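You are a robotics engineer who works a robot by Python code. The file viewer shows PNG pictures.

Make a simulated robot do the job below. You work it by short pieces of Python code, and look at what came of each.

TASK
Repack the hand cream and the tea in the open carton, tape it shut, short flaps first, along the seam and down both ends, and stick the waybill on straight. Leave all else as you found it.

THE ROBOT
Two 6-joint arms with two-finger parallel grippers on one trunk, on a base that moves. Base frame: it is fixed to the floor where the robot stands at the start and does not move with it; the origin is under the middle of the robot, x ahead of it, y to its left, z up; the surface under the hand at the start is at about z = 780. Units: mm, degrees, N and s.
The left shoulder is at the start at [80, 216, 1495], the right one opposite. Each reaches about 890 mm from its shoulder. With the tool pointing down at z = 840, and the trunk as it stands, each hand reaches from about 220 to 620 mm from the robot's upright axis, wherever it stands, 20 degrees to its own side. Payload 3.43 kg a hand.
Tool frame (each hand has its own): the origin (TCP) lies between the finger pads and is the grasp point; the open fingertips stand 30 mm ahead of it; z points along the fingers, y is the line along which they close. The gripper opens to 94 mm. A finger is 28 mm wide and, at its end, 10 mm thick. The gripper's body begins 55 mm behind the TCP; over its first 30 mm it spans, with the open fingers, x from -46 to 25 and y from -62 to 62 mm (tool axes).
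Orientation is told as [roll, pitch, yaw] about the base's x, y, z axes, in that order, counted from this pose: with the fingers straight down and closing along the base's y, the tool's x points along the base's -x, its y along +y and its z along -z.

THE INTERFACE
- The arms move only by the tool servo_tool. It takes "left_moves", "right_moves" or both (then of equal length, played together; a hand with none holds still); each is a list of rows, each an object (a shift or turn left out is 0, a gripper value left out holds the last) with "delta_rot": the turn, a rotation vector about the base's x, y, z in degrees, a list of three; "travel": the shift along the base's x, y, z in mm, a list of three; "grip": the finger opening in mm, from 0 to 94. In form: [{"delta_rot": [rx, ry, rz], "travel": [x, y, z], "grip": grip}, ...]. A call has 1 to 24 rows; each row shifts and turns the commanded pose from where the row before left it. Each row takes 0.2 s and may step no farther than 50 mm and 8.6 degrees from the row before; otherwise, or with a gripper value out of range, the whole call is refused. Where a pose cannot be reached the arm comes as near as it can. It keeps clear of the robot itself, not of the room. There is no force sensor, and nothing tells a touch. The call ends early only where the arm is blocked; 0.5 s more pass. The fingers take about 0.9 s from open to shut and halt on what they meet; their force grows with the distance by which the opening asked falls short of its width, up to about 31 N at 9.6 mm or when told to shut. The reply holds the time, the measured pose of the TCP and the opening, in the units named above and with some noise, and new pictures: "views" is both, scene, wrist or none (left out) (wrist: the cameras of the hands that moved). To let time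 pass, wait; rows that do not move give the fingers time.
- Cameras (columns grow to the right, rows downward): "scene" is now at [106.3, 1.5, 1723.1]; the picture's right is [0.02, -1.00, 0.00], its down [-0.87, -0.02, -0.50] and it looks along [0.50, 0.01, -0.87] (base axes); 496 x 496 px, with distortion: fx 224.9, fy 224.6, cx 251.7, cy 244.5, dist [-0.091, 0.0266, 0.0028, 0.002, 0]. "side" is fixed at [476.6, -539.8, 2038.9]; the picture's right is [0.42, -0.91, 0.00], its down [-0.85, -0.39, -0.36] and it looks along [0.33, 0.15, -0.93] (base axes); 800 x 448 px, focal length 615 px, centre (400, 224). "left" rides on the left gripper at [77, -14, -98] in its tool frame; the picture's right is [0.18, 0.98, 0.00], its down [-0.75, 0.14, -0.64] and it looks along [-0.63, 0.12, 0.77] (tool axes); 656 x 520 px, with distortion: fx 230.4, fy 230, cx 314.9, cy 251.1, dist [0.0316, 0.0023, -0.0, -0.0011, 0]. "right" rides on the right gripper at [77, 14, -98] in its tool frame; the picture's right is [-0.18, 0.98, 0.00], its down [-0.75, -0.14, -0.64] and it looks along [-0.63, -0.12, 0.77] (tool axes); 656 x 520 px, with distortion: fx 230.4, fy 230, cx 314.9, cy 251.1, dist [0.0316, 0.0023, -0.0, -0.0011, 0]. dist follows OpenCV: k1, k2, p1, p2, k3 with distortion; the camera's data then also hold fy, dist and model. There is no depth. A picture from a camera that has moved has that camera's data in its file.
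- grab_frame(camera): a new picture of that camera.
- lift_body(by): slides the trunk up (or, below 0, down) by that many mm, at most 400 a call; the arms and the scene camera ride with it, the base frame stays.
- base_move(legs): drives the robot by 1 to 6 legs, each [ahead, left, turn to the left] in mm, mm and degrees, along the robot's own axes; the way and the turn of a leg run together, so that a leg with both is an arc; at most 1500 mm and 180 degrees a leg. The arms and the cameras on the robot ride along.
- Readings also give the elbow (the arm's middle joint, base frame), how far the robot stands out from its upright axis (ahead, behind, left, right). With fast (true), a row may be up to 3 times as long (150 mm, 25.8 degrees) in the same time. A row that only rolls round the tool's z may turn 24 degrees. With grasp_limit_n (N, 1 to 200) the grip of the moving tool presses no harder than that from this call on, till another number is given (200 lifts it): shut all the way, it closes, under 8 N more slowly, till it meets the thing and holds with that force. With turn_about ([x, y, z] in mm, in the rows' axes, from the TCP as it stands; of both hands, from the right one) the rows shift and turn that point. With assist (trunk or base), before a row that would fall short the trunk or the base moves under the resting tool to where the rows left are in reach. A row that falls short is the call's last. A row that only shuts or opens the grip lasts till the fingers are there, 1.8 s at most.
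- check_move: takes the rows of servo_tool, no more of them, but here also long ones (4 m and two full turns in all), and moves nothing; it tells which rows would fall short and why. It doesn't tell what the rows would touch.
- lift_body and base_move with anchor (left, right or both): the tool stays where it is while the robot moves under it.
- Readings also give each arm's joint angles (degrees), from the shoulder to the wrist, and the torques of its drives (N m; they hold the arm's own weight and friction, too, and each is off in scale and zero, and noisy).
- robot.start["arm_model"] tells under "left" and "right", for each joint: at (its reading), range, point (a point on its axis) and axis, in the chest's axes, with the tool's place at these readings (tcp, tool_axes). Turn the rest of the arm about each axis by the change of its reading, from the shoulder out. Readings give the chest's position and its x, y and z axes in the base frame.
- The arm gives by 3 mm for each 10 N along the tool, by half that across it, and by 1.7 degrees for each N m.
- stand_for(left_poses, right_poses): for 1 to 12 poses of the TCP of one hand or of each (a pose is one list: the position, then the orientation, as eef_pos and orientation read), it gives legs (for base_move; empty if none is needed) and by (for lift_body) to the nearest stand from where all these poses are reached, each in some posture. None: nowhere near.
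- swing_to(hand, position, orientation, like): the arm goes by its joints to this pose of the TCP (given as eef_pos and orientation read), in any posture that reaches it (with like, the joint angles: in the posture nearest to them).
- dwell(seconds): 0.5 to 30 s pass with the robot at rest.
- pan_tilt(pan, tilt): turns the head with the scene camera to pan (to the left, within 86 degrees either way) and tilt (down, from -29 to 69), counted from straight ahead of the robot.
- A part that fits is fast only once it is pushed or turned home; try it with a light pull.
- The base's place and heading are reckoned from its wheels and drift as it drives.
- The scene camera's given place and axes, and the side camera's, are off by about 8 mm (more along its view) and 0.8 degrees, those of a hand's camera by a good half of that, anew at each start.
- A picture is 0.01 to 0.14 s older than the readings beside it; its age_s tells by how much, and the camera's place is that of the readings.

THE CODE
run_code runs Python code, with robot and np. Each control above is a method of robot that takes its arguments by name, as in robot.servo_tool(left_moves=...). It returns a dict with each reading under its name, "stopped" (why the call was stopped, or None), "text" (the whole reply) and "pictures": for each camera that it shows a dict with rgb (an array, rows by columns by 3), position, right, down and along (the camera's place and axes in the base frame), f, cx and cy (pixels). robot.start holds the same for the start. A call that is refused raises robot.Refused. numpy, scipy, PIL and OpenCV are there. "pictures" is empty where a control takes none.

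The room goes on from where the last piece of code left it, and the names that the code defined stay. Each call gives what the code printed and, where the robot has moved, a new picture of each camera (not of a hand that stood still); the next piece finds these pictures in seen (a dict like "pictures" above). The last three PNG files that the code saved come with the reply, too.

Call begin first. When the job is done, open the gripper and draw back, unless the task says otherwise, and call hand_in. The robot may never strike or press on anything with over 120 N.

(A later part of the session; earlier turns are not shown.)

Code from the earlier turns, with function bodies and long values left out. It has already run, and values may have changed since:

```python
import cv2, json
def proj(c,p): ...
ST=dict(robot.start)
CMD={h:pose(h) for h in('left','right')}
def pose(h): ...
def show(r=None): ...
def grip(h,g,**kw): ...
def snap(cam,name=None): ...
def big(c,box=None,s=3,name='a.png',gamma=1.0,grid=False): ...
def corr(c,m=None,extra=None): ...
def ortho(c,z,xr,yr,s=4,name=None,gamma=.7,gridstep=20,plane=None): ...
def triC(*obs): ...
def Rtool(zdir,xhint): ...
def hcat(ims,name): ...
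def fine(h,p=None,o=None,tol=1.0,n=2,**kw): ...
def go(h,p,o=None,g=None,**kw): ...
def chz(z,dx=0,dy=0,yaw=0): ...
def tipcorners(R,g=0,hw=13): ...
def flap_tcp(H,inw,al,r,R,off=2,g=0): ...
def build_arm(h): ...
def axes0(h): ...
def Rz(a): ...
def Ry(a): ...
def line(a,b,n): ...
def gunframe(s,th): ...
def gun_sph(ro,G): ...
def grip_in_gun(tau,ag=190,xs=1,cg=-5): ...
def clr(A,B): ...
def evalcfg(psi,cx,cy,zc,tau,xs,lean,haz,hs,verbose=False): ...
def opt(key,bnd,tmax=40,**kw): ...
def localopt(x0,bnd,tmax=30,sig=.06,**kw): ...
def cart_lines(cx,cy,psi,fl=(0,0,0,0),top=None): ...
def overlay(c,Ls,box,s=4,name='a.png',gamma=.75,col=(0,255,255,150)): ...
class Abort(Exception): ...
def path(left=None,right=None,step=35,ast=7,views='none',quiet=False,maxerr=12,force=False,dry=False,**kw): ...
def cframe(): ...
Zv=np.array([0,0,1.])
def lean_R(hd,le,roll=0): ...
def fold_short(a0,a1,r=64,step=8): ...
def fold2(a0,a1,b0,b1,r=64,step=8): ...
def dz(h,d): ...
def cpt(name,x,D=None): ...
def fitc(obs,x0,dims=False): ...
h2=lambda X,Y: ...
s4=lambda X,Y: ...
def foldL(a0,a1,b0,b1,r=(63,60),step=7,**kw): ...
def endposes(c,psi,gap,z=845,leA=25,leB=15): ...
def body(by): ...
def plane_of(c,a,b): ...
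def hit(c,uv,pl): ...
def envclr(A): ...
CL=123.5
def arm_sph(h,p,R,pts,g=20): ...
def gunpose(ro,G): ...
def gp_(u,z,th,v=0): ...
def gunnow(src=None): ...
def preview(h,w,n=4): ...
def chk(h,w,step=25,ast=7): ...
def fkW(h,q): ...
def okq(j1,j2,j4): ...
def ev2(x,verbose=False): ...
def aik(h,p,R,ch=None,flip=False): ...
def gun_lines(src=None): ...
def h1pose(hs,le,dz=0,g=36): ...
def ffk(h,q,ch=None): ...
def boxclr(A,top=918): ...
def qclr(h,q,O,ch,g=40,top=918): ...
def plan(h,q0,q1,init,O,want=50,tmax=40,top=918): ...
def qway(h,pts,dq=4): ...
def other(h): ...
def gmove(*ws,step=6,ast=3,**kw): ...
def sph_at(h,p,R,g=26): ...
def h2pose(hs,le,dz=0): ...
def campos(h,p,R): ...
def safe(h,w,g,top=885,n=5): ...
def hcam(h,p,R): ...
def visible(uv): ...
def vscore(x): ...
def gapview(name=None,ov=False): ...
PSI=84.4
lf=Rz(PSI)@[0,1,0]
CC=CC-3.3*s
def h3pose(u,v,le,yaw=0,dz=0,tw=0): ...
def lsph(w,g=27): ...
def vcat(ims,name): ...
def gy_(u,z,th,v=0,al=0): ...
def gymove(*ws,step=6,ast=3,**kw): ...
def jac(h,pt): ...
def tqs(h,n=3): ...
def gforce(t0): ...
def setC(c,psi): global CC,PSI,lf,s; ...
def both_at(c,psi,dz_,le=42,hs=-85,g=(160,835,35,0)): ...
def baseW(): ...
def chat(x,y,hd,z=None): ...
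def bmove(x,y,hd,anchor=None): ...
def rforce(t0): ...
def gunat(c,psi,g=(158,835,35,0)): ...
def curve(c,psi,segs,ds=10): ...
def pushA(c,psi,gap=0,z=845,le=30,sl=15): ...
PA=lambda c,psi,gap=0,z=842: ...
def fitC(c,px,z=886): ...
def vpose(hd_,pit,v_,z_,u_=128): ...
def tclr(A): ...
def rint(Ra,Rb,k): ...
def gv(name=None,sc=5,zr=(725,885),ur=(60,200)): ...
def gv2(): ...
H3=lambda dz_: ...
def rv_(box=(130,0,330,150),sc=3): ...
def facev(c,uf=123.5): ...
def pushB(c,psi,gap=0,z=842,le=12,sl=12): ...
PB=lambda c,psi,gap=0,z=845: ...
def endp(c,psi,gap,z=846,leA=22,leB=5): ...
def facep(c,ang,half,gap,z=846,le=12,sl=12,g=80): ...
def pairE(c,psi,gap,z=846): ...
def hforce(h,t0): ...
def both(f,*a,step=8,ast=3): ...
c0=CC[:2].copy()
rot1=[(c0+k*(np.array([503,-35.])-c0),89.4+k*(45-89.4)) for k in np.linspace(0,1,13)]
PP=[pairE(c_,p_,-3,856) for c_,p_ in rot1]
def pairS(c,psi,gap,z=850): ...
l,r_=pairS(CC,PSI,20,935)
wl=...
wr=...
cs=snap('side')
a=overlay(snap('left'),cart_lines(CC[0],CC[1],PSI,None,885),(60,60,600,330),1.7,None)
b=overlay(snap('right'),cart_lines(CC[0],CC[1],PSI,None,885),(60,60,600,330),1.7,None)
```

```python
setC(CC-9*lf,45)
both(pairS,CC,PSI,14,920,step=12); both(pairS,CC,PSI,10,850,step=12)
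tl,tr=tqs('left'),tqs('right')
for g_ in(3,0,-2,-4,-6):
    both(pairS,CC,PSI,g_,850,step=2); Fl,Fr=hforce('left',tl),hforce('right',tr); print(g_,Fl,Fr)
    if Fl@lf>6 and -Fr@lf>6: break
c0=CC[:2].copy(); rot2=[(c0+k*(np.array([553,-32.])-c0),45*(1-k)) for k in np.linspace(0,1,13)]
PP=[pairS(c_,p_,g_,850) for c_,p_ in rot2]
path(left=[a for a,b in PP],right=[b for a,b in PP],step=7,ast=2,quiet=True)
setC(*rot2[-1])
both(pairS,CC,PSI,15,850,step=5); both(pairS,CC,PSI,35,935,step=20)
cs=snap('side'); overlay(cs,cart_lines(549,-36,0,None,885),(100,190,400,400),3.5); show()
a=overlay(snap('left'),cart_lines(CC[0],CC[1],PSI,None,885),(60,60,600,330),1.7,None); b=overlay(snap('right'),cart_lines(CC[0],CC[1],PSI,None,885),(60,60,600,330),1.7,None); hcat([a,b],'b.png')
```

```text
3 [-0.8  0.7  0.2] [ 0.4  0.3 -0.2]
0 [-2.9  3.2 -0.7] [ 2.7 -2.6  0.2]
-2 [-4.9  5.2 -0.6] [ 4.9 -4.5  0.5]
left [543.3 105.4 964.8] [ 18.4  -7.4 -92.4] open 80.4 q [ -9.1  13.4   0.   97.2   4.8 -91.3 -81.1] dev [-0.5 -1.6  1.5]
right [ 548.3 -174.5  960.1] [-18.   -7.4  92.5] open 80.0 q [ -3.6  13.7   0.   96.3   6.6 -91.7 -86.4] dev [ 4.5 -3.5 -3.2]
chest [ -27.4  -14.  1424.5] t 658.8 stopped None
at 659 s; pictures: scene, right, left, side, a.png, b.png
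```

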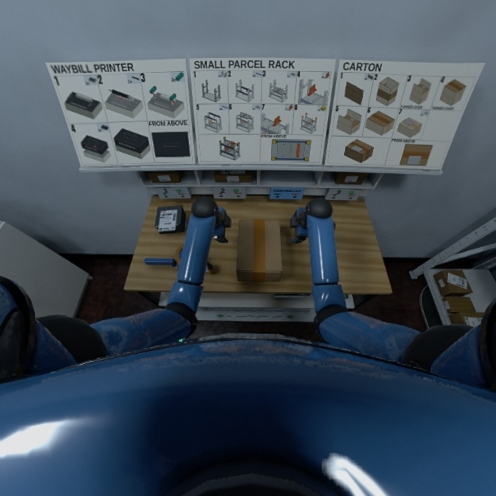

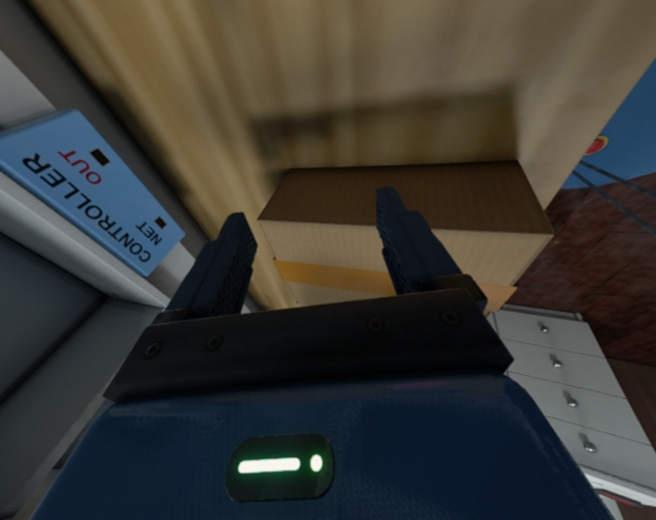

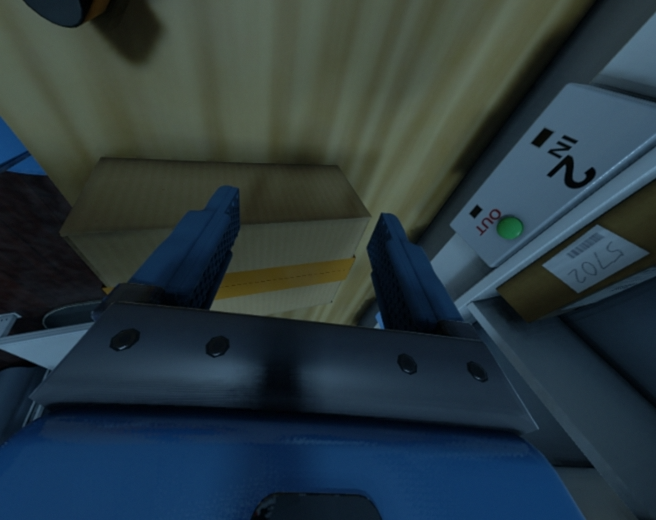

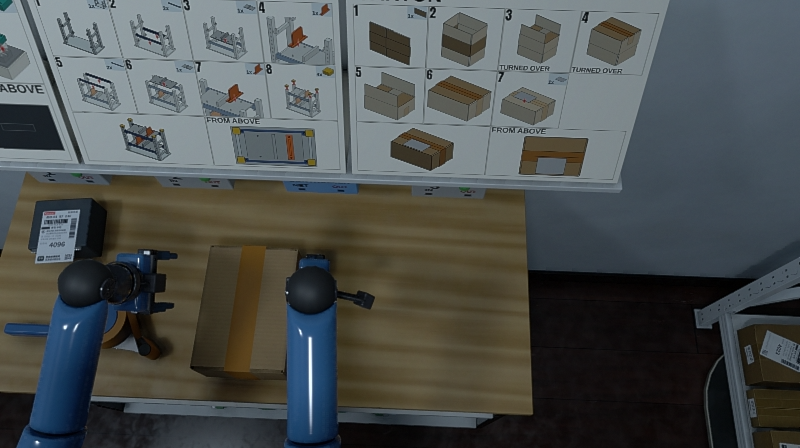

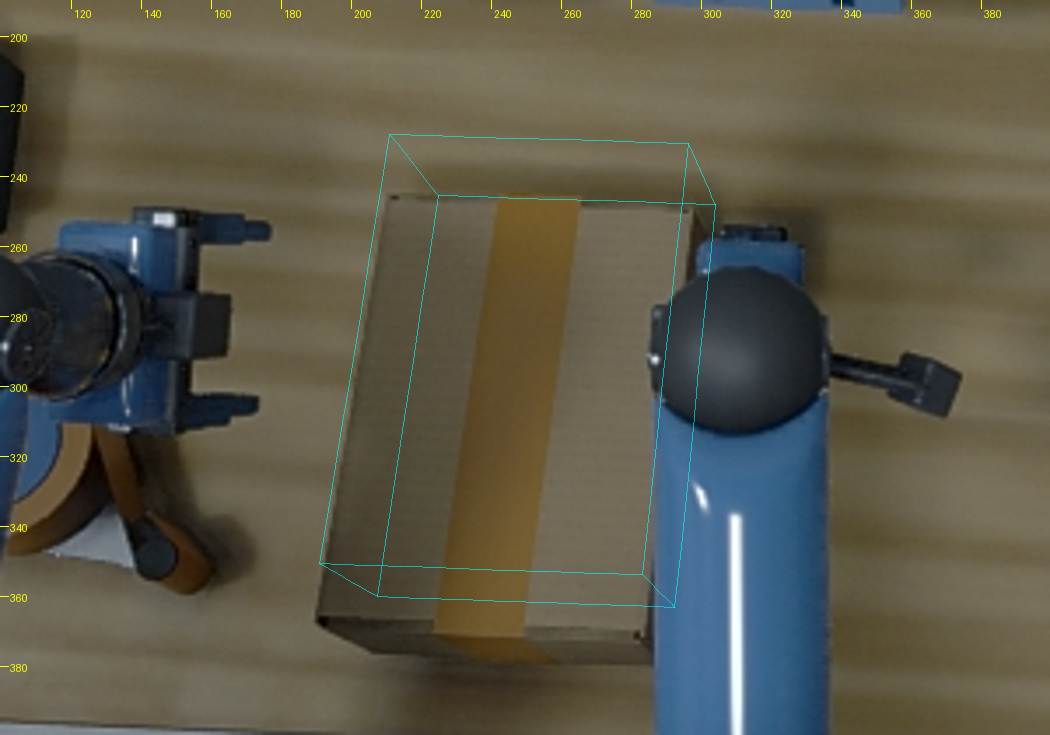

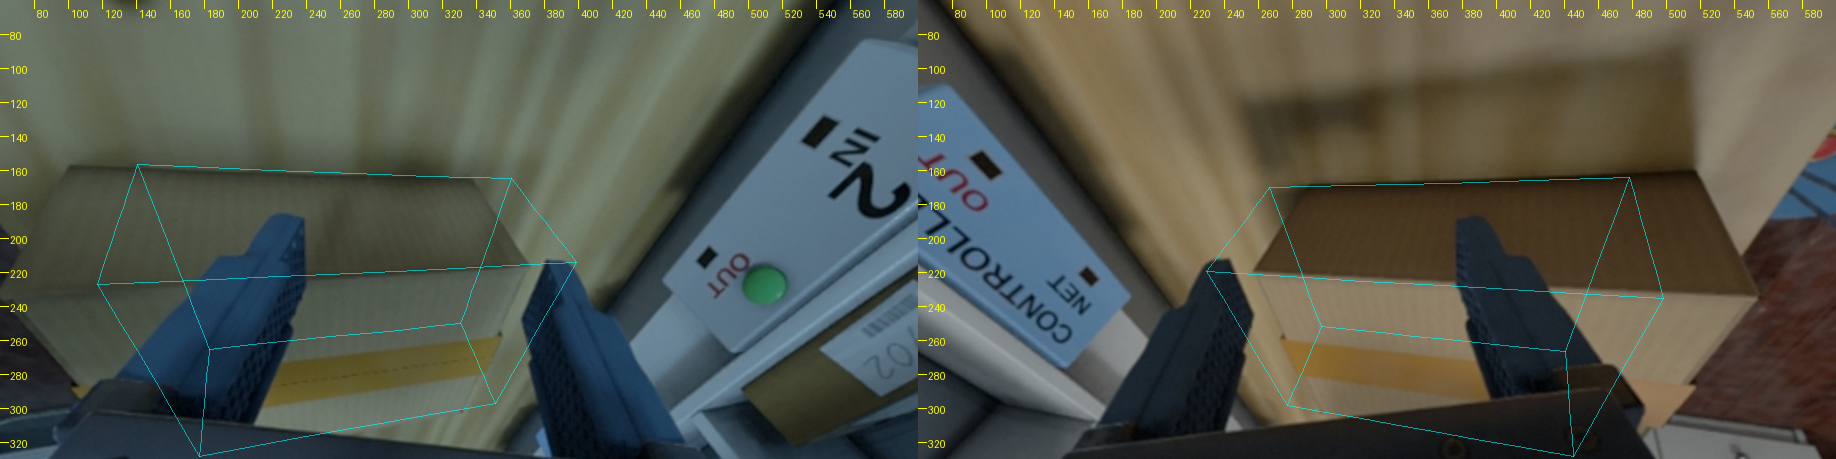

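```python
setC((521,-33),0.3)
def Rlab(pit,hd=5,roll=0):
    zt=Rz(hd)@[np.cos(np.radians(pit)),0,-np.sin(np.radians(pit))]; return Rtool(zt,Rz(hd)@[0,1,0])@Rz(roll)
print(Rlab(28).round(2))
for b in((-40,60,0),(-40,110,0),(-60,140,0)):
  for z_ in(1425,1370):
    C_=chat(*b,z_); out=[]
    for p_,R_ in(((540,365,930),Rlab(35)),((590,368,875),Rlab(28)),((560,368,960),Rlab(28)),((455,10,960),Rlab(30,0)),((455,10,912),Rlab(30,0))):
        q,m,_=aik('left',np.array(p_,float),R_,C_); out.append((q[[0,4,5,6]].round(),round(m)))
    print(b,z_,*out)
```

```text
[[-0.1  0.5  0.9]
 [ 1.   0.   0.1]
 [-0.   0.9 -0.5]]
(-40, 60, 0) 1425 (array([  13.,   10.,  -40., -102.]), 50) (array([  12.,   19.,  -18., -112.]), 48) (array([  13.,   12.,  -34., -104.]), 50) (array([-48., -49., -59., -30.]), 7) (array([-48., -53., -53., -22.]), 7)
(-40, 60, 0) 1370 (array([  13.,    8.,  -50., -100.]), 41) (array([  12.,   13.,  -28., -104.]), 61) (array([  13.,   10.,  -44., -101.]), 41) (array([-48., -45., -66., -38.]), 7) (array([-48., -48., -60., -31.]), 7)
(-40, 110, 0) 1425 (array([  4.,  -1., -39., -89.]), 49) (array([  4.,  -3., -17., -87.]), 50) (array([  4.,  -1., -34., -89.]), 49) (array([-53., -52., -62., -26.]), 2) (array([-53., -56., -57., -17.]), 2)
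(-40, 110, 0) 1370 (array([  4.,  -1., -49., -89.]), 40) (array([  4.,  -2., -28., -88.]), 59) (array([  4.,  -1., -44., -89.]), 40) (array([-53., -48., -68., -34.]), 2) (array([-53., -51., -63., -27.]), 2)
(-60, 140, 0) 1425 (array([ -1.,  -8., -39., -81.]), 52) (array([ -0., -17., -17., -72.]), 46) (array([ -1.,  -9., -34., -80.]), 52) (array([-53., -52., -61., -24.]), 2) (array([-53., -57., -56., -15.]), 2)
(-60, 140, 0) 1370 (array([ -1.,  -6., -49., -82.]), 43) (array([ -0., -11., -28., -78.]), 55) (array([ -1.,  -7., -44., -82.]), 43) (array([-53., -49., -67., -32.]), 2) (array([-53., -52., -62., -25.]), 2)
at 659 s; pictures: none, as the robot has not moved
```

```python
C_=chat(-27,-14,0,1385)
for p_,R_ in(((540,365,930),Rlab(35)),((590,368,875),Rlab(28)),((560,368,960),Rlab(28)),((455,10,960),Rlab(30,0)),((455,10,912),Rlab(30,0))):
    q,m,_=aik('left',np.array(p_,float),R_,C_); print(q.round(),round(m))
p,R=CMD['right']; pl,Rl=CMD['left']
wl=[(np.array([520,200,1000.]),rint(Rl,Rlab(40),.4),30),(np.array([520,340,1000.]),Rlab(40))]
m1=safe('left',wl,80,top=889)
path(right=[(np.array([470,-270,1000.]),lean_R(np.array([1.,0,0]),25)@Rz(-60),0)],step=25,ast=7) if safe('right',[(np.array([470,-270,1000.]),lean_R(np.array([1.,0,0]),25)@Rz(-60))],80).min()>10 else None
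if m1.min()>10:
    path(left=wl,step=25,ast=7); body(-40)
    path(left=[(np.array([535,362,925.]),Rlab(38))],step=15); fine('left')
    cA=snap('left','wA'); big(cA,(180,60,480,300),4,'a.png',.8,True); show()
```

```text
[  25.   -0.    0.  102.   21.  -50. -116.] 45
[  23.    6.    0.   81.   33.  -30. -128.] 44
[  25.    1.    0.  102.   25.  -45. -118.] 45
[-40.  -9.   0. 113. -41. -59. -43.] 15
[-40. -10.   0. 105. -45. -52. -35.] 15
clear: arm,env,carton,table,joint*5,sing [220.6  94.2  71.7 142.7 122.  154.4]
clear: arm,env,carton,table,joint*5,sing [216.2 101.8  70.5 143.9 102.5 247.8]
left [535.7 361.6 925. ] [ 51.9  -0.2 -85.1] open 30.2 q [  24.6   -0.4    0.   101.9   19.3  -52.8 -114.2] dev [ 0.7 -0.4  0. ]
right [ 470.7 -271.9  959.9] [-21.8 -12.3  62. ] open 0.0 q [  7.4   0.3   0.  118.7   3.2 -94.3 -66.3] dev [ 0.4  0.1 -0.5]
chest [ -27.3  -11.9 1386.3] t 666.0 stopped None
at 666 s; pictures: scene, right, left, side, a.png
```

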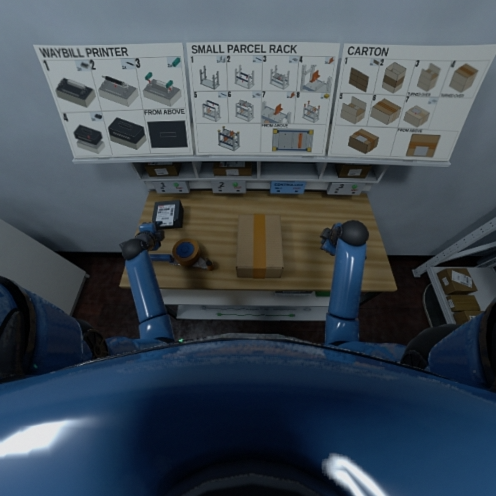

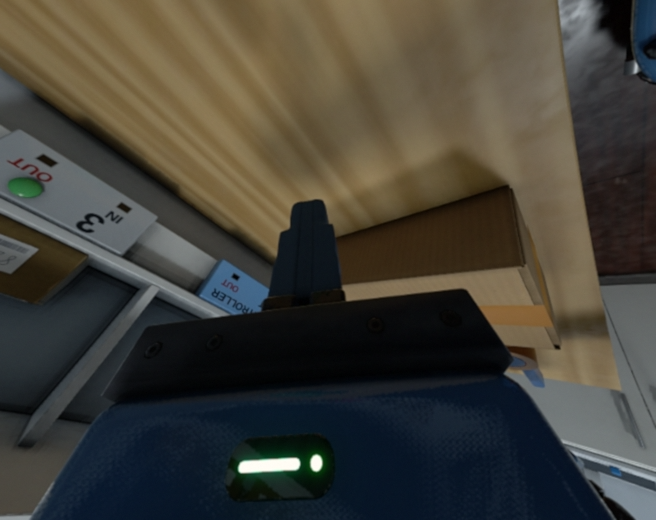

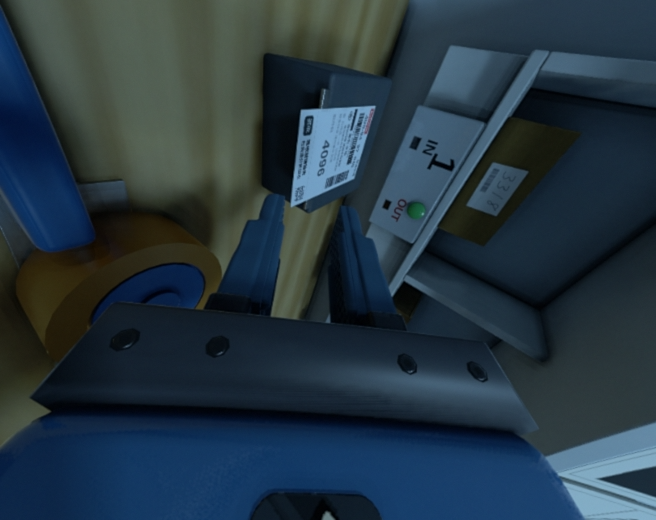

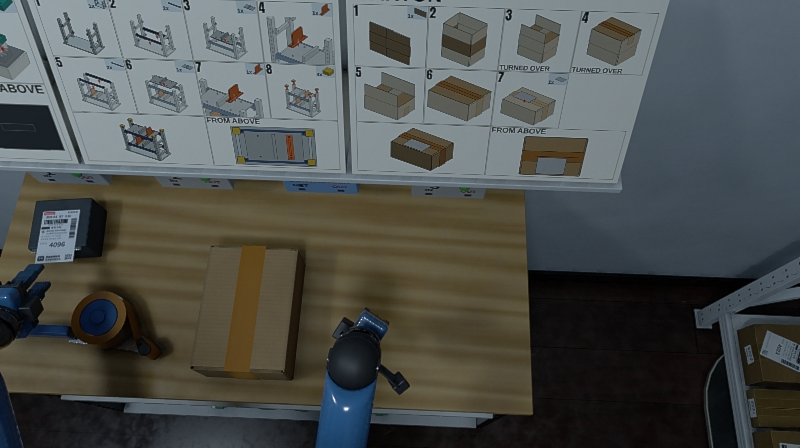

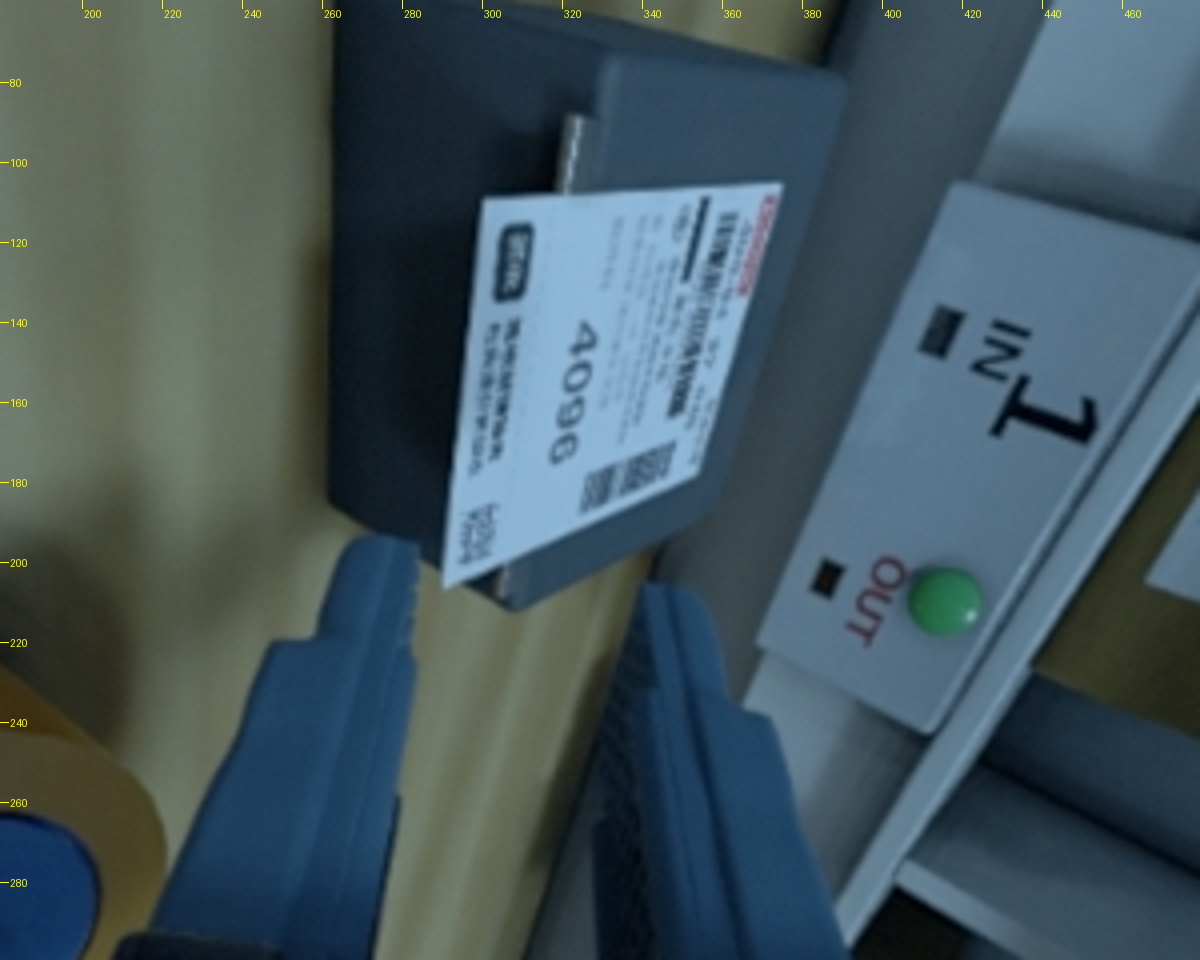

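```python
path(left=[(np.array([570,315,965.]),Rlab(55,5))],step=15); cB=snap('left','wB')
path(left=[(np.array([545,430,925.]),Rlab(35,-5))],step=15); cC=snap('left','wC')
def labcorners(c,guess,thr=None):
    g=cv2.cvtColor(c['rgb'],cv2.COLOR_RGB2GRAY).astype('f4'); uv=proj(corr(c),np.array(guess)); return uv
G0=np.array([[601.9,330.4,860],[597.2,406.3,860],[708.6,418.8,860],[715.9,341.9,860]])
ims=[]
for c in(cA,cB,cC):
    uv=proj(corr(c),G0); b=(int(uv[:,0].min()-25),int(uv[:,1].min()-25),int(uv[:,0].max()+25),int(uv[:,1].max()+25)); print(uv.round(1).tolist(),b)
    ims.append(overlay(c,[(G0[i],G0[(i+1)%4]) for i in range(4)],b,4,None,.8,(255,0,0,200)))
hcat(ims,'a.png')
```

```text
[[289.5, 213.9], [303.7, 122.1], [373.6, 114.6], [351.9, 185.0]] (264, 89, 398, 238)
[[273.7, 148.1], [285.0, 14.6], [399.9, 49.5], [369.1, 145.7]] (248, -10, 424, 173)
[[280.7, 260.4], [280.2, 201.7], [347.7, 155.5], [336.9, 210.7]] (255, 130, 372, 285)
at 670 s; pictures: scene, left, side, a.png
```

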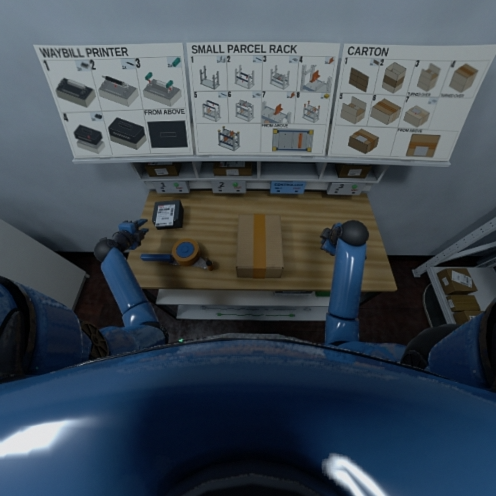

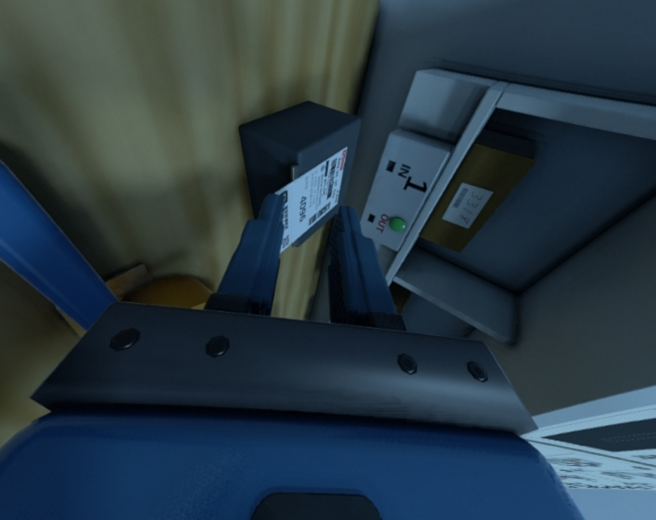

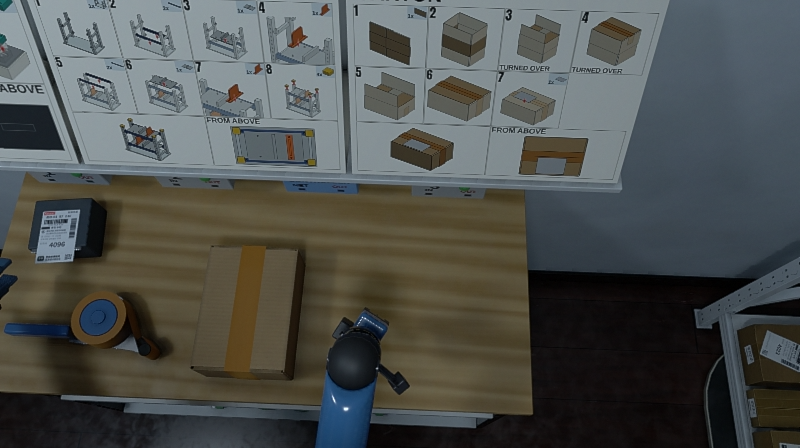

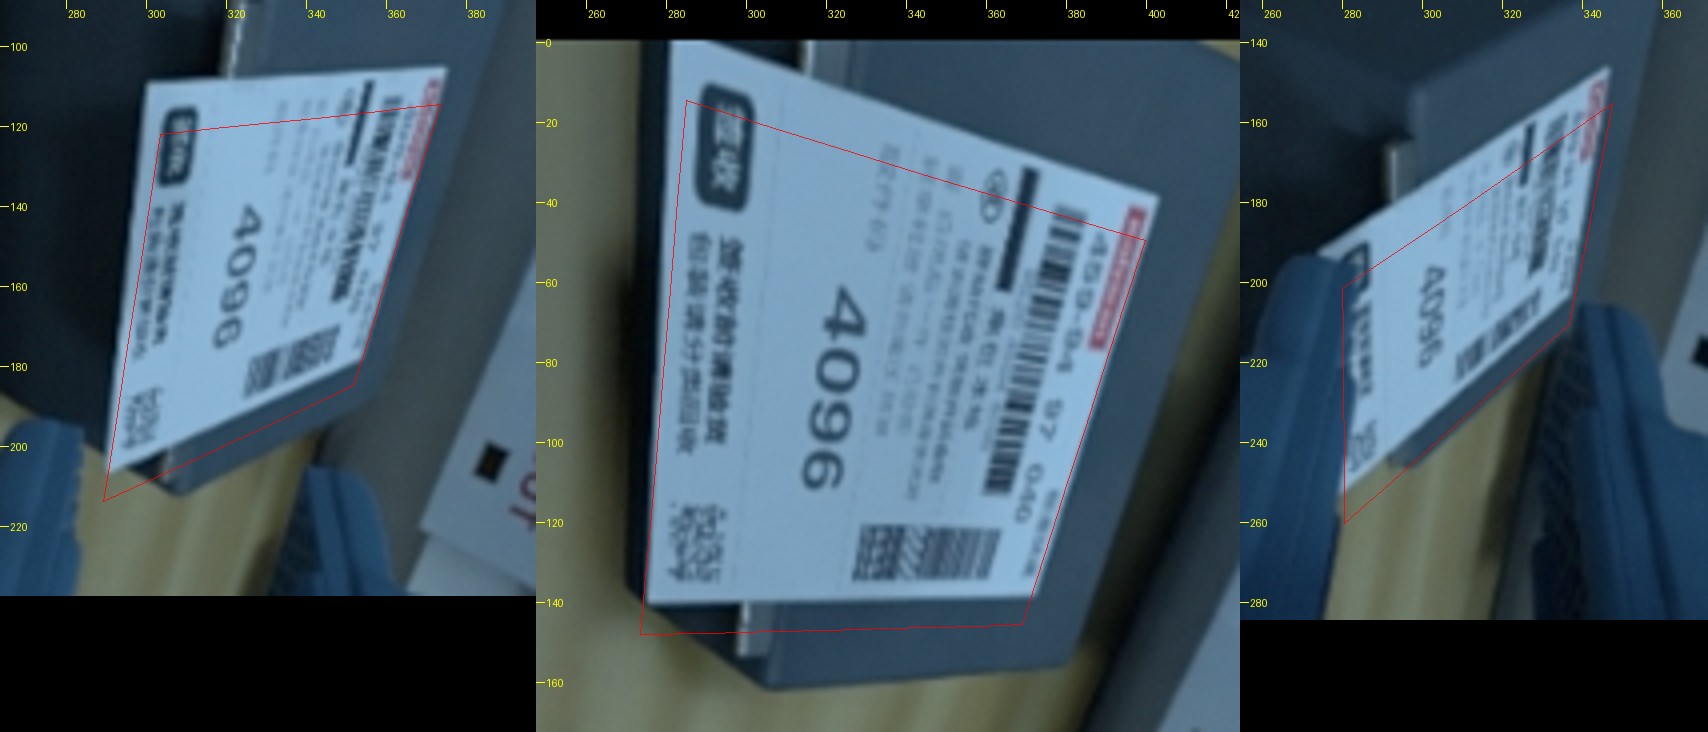

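```python
obs={'NR':[('wA',(290,206.7)),('wB',(275,140.2))],
'NL':[('wA',(300,109)),('wC',(273.5,191.7))],
'FL':[('wA',(375.3,105.2)),('wB',(403.2,38.5)),('wC',(347,146))],
'FR':[('wA',(354,178.5)),('wB',(372.3,138.3)),('wC',(336.7,203.5))],
'barL':[('wA',(321,87.8)),('wC',(292,165.5))],
'barR':[('wA',(303.5,209)),('wB',(298,153.5))],
'prTL':[('wA',(331,73)),('wC',(298.5,151))],
'prTR':[('wA',(308.5,212)),('wB',(306,161.5))]}
LC={}
for k,o in obs.items(): LC[k],e=triC(*o); print(k,LC[k].round(1),e.round(1))
print([round(np.linalg.norm(LC[a]-LC[b]),1) for a,b in(('NR','NL'),('FR','FL'),('NR','FR'),('NL','FL'))])
d=LC['FL']+LC['FR']-LC['NL']-LC['NR']; print(np.degrees(np.arctan2(d[1],d[0])))
```

```text
NR [603.7 336.  857.5] [0.2 0.2]
NL [596.5 413.2 854.1] [0.9 0.9]
FL [712.8 426.5 855.5] [0.8 0.1 0.9]
FR [721.4 348.6 856. ] [1.3 0.1 1.2]
barL [621.1 428.  851.2] [0.1 0.1]
barR [630.2 326.2 854.9] [0. 0.]
prTL [629.4 438.2 851. ] [0.4 0.4]
prTR [641.7 319.4 854.4] [0.1 0.1]
[np.float64(77.6), np.float64(78.4), np.float64(118.4), np.float64(117.1)]
6.329178820300256
at 670 s; pictures: none, as the robot has not moved
```

```python
eL=Rz(6.3)@[1,0,0]; NE=np.array([600.1,374.6,856.5]); RL=Rlab(25,6.3)
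def labp(d,dz_=0): return (NE+d*eL+dz_*Zv-30*RL[:,2],RL)
path(left=[(labp(-20,35)[0],RL,26)],step=15,ast=5); path(left=[labp(-12,1)],step=6,quiet=True); fine('left')
cD=snap('left','wD'); Q=[LC[k] for k in('NR','NL','FL','FR')]
p,R=pose('left'); tp=[[p+R@[x_,y_*ST['left_opening']/2,30] for x_ in(-14,14)] for y_ in(-1,1)]
overlay(cD,[(Q[i],Q[(i+1)%4]) for i in range(4)]+tp,(200,60,440,320),4,'a.png',.8,(255,0,0,160)); show()
```

```text
left [563.7 370.  869.9] [ 64.7  -0.1 -83.6] open 26.3 q [  24.5    1.2    0.    83.3   39.4  -26.3 -134.1] dev [ 2.6 -0.3 -0.3]
right [ 470.  -271.2  960. ] [-21.8 -12.4  62.1] open 0.0 q [  7.4   0.3   0.  118.7   3.2 -94.3 -66.3] dev [-0.3  0.8 -0.4]
chest [ -26.5  -13.6 1386.3] t 673.9 stopped None
at 674 s; pictures: scene, left, side, a.png
```

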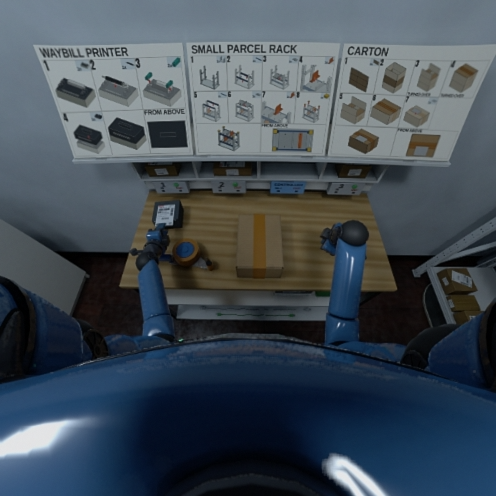

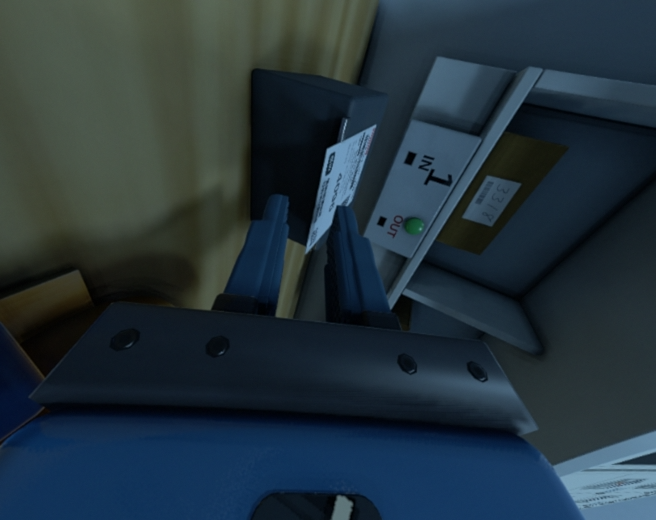

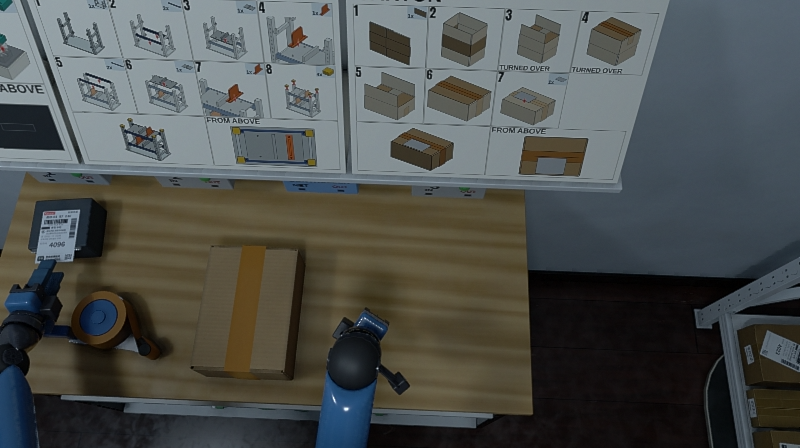

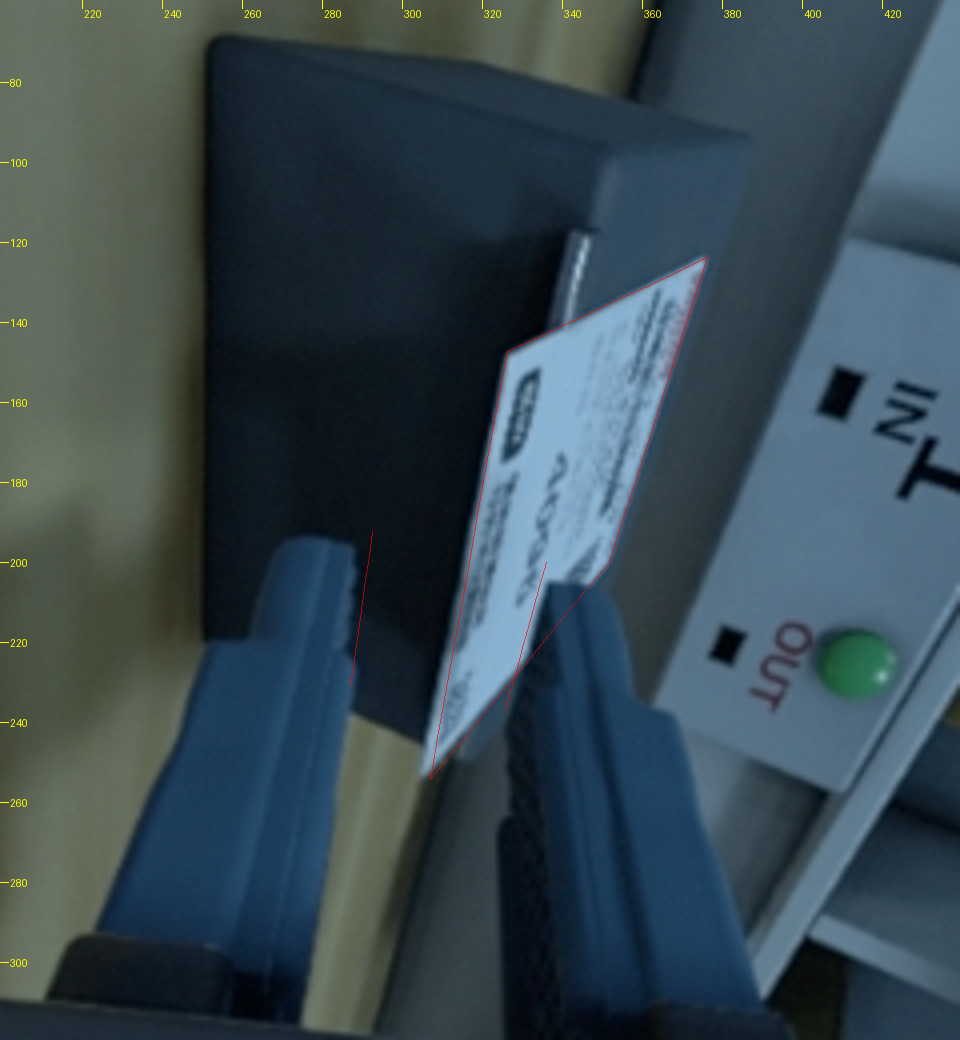

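```python
path(left=[labp(16,2)],step=4,quiet=True); print(pose('left')[0]-CMD['left'][0])
a=big(snap('left'),(240,80,440,320),3.5,None,.8,True)
grip('left',0); print(ST['left_opening'])
b=big(snap('left'),(240,80,440,320),3.5,None,.8,True); hcat([a,b],'a.png')
cs=snap('side'); big(cs,(0,180,160,330),6,'b.png',.8); show()
```

```text
[ 2.1 -1.1 -1.5]
3.9
left [590.6 372.9 875. ] [ 65.7   0.  -83.6] open 3.9 q [  23.1    5.5    0.    78.4   39.2  -24.1 -133.6] dev [ 1.6 -0.4  3.8]
right [ 469.2 -272.2  959.8] [-21.9 -12.4  62.1] open 0.0 q [  7.4   0.3   0.  118.7   3.2 -94.2 -66.3] dev [-1.2 -0.3 -0.6]
chest [ -26.8  -14.4 1386.5] t 676.8 stopped None
at 677 s; pictures: scene, left, side, a.png, b.png
```

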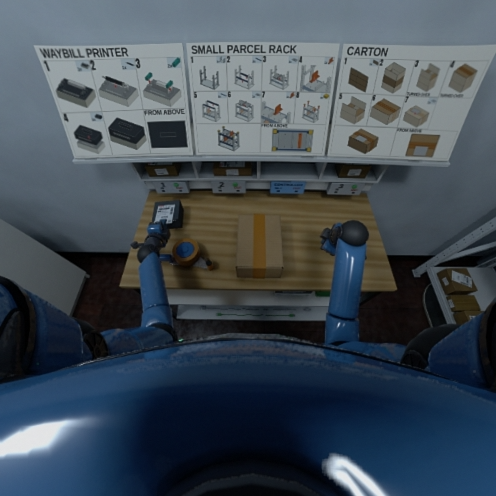

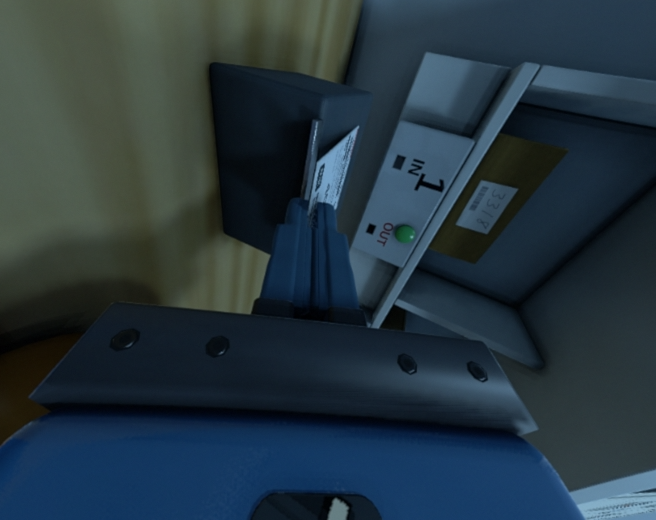

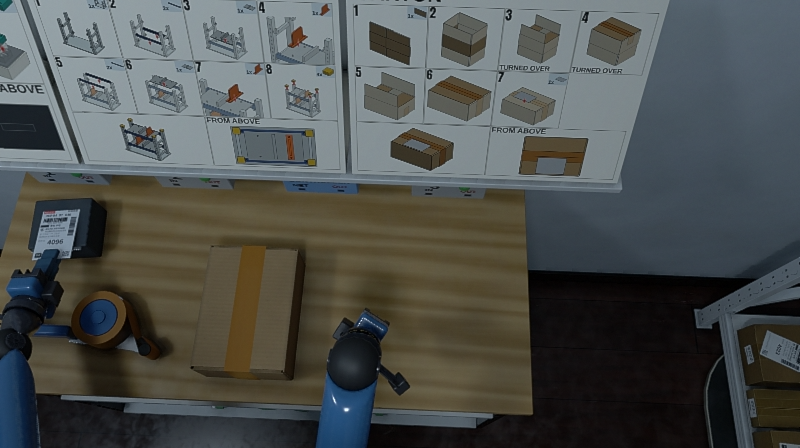

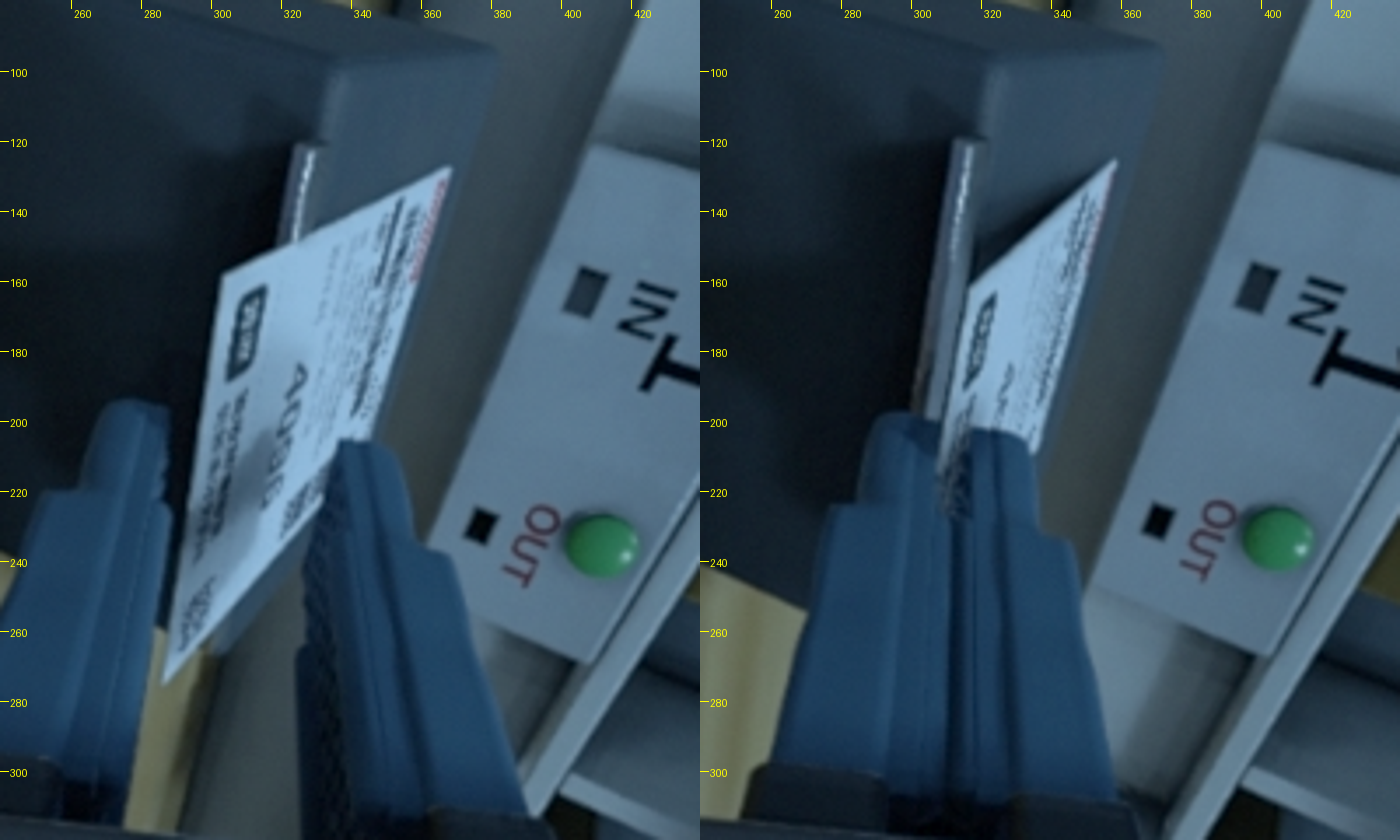

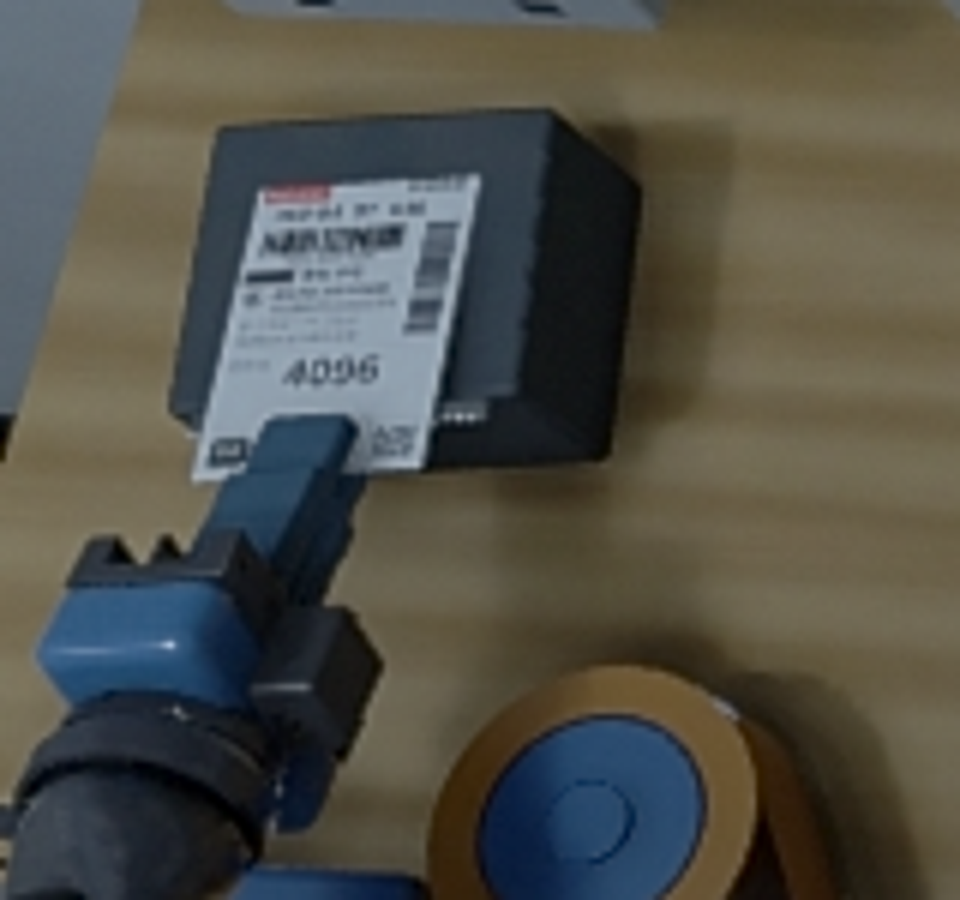

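```python
def tipp(T,R): return (np.array(T,float)-30*R[:,2],R)
T0=NE+16*eL
path(left=[tipp(T0+[0,0,16],Rlab(21,6.3)),tipp(T0+[0,0,32],Rlab(17,6.3))],step=5,ast=1.5,quiet=True); print(ST['left_opening'])
path(left=[tipp(T0+[-10,0,75],Rlab(15,6.3))],step=8,ast=1.5,quiet=True); print(ST['left_opening'])
big(snap('left'),(240,80,440,320),3.5,'a.png',.8,True)
cs=snap('side'); big(cs,(0,170,160,320),6,'b.png',.8,True); show()
```

```text
0.0
0.0
left [576.7 374.9 940.7] [ 74.6  -0.2 -83.4] open 0.0 q [  24.4    0.8    0.    90.4   45.8  -24.1 -137.8] dev [-0.5  1.7  1.4]
right [ 470.4 -273.   961.3] [-21.8 -12.4  62.1] open 0.0 q [  7.4   0.3   0.  118.7   3.2 -94.3 -66.3] dev [ 0.  -1.   0.9]
chest [ -27.4  -13.1 1387.5] t 679.9 stopped None
at 680 s; pictures: scene, left, side, a.png, b.png
```

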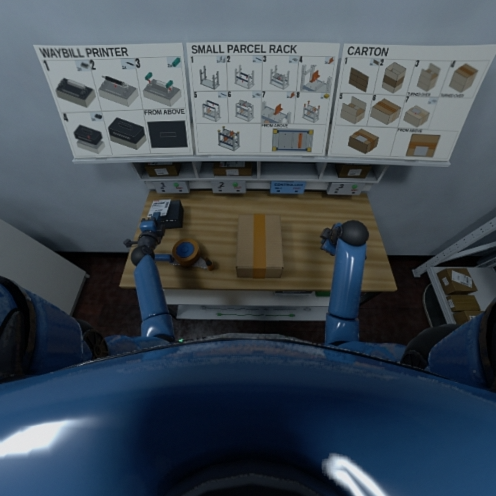

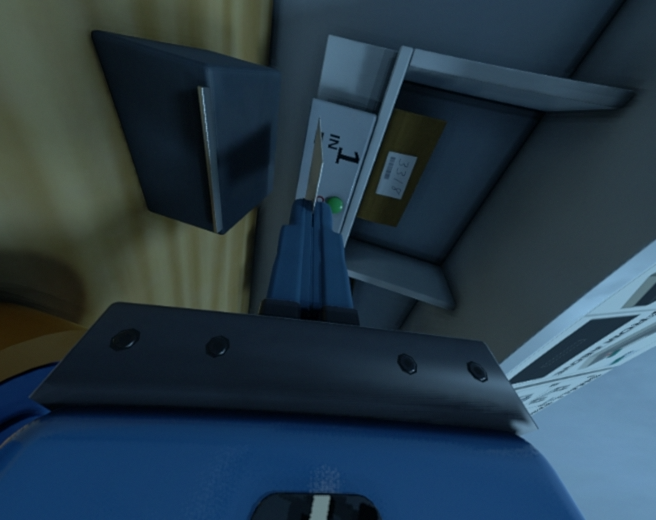

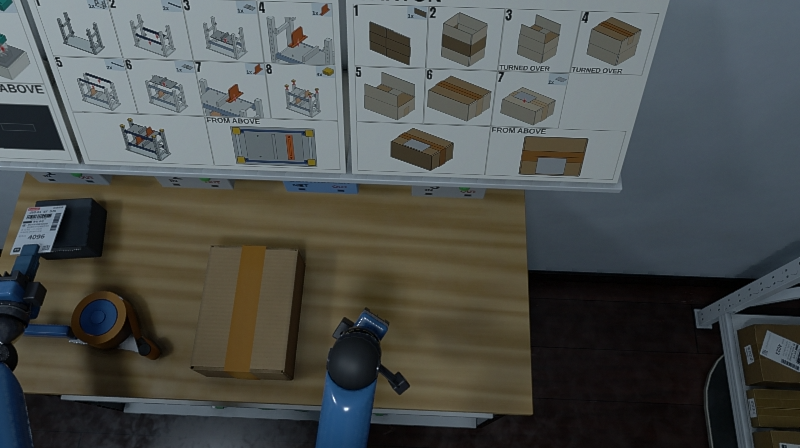

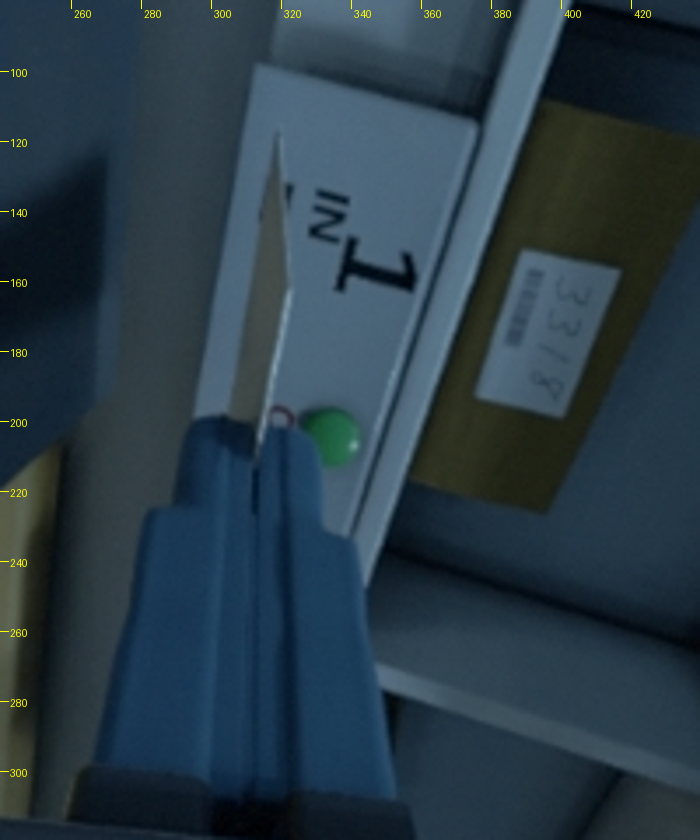

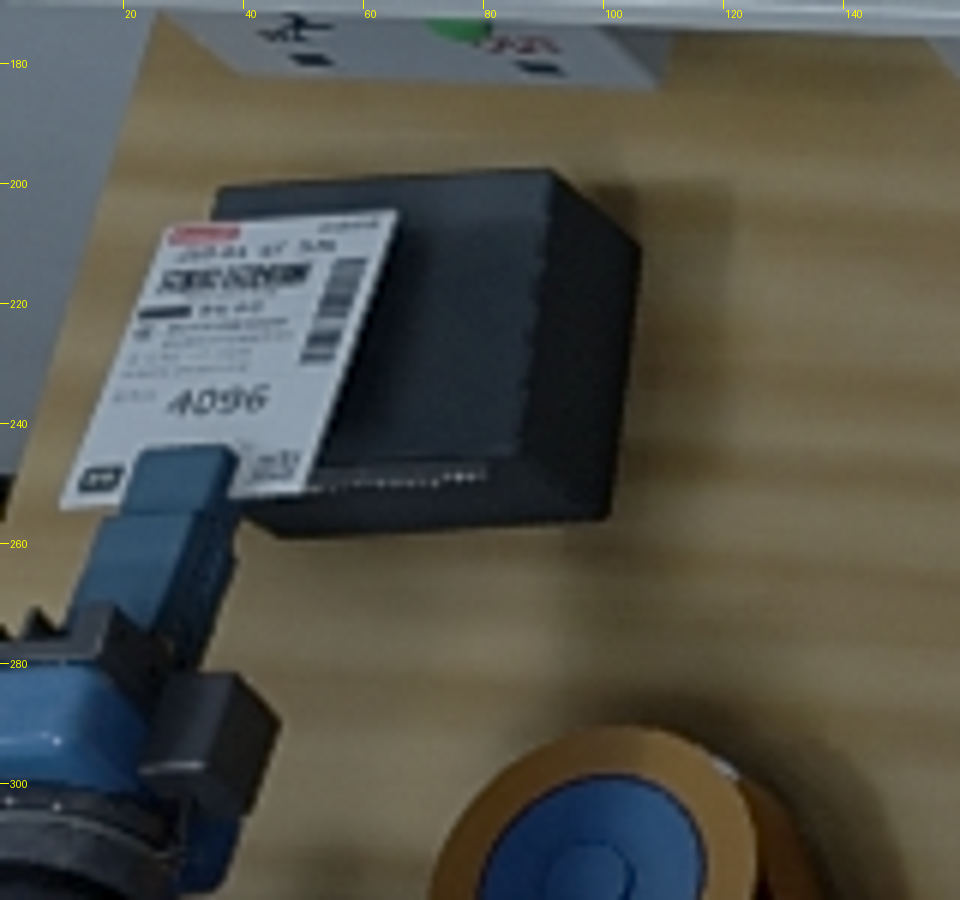

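```python
acc=np.mean([snap('side')['rgb'].astype(float) for i in range(4)],0).astype(np.uint8)
big(acc,(350,65,630,185),5.5,'a.png',1.0)
cs=snap('side'); cs['rgb']=acc; ortho(cs,887,(370,670),(-150,80),3.5,'o.png')
```

```text
at 680 s; pictures: a.png, o.png
```

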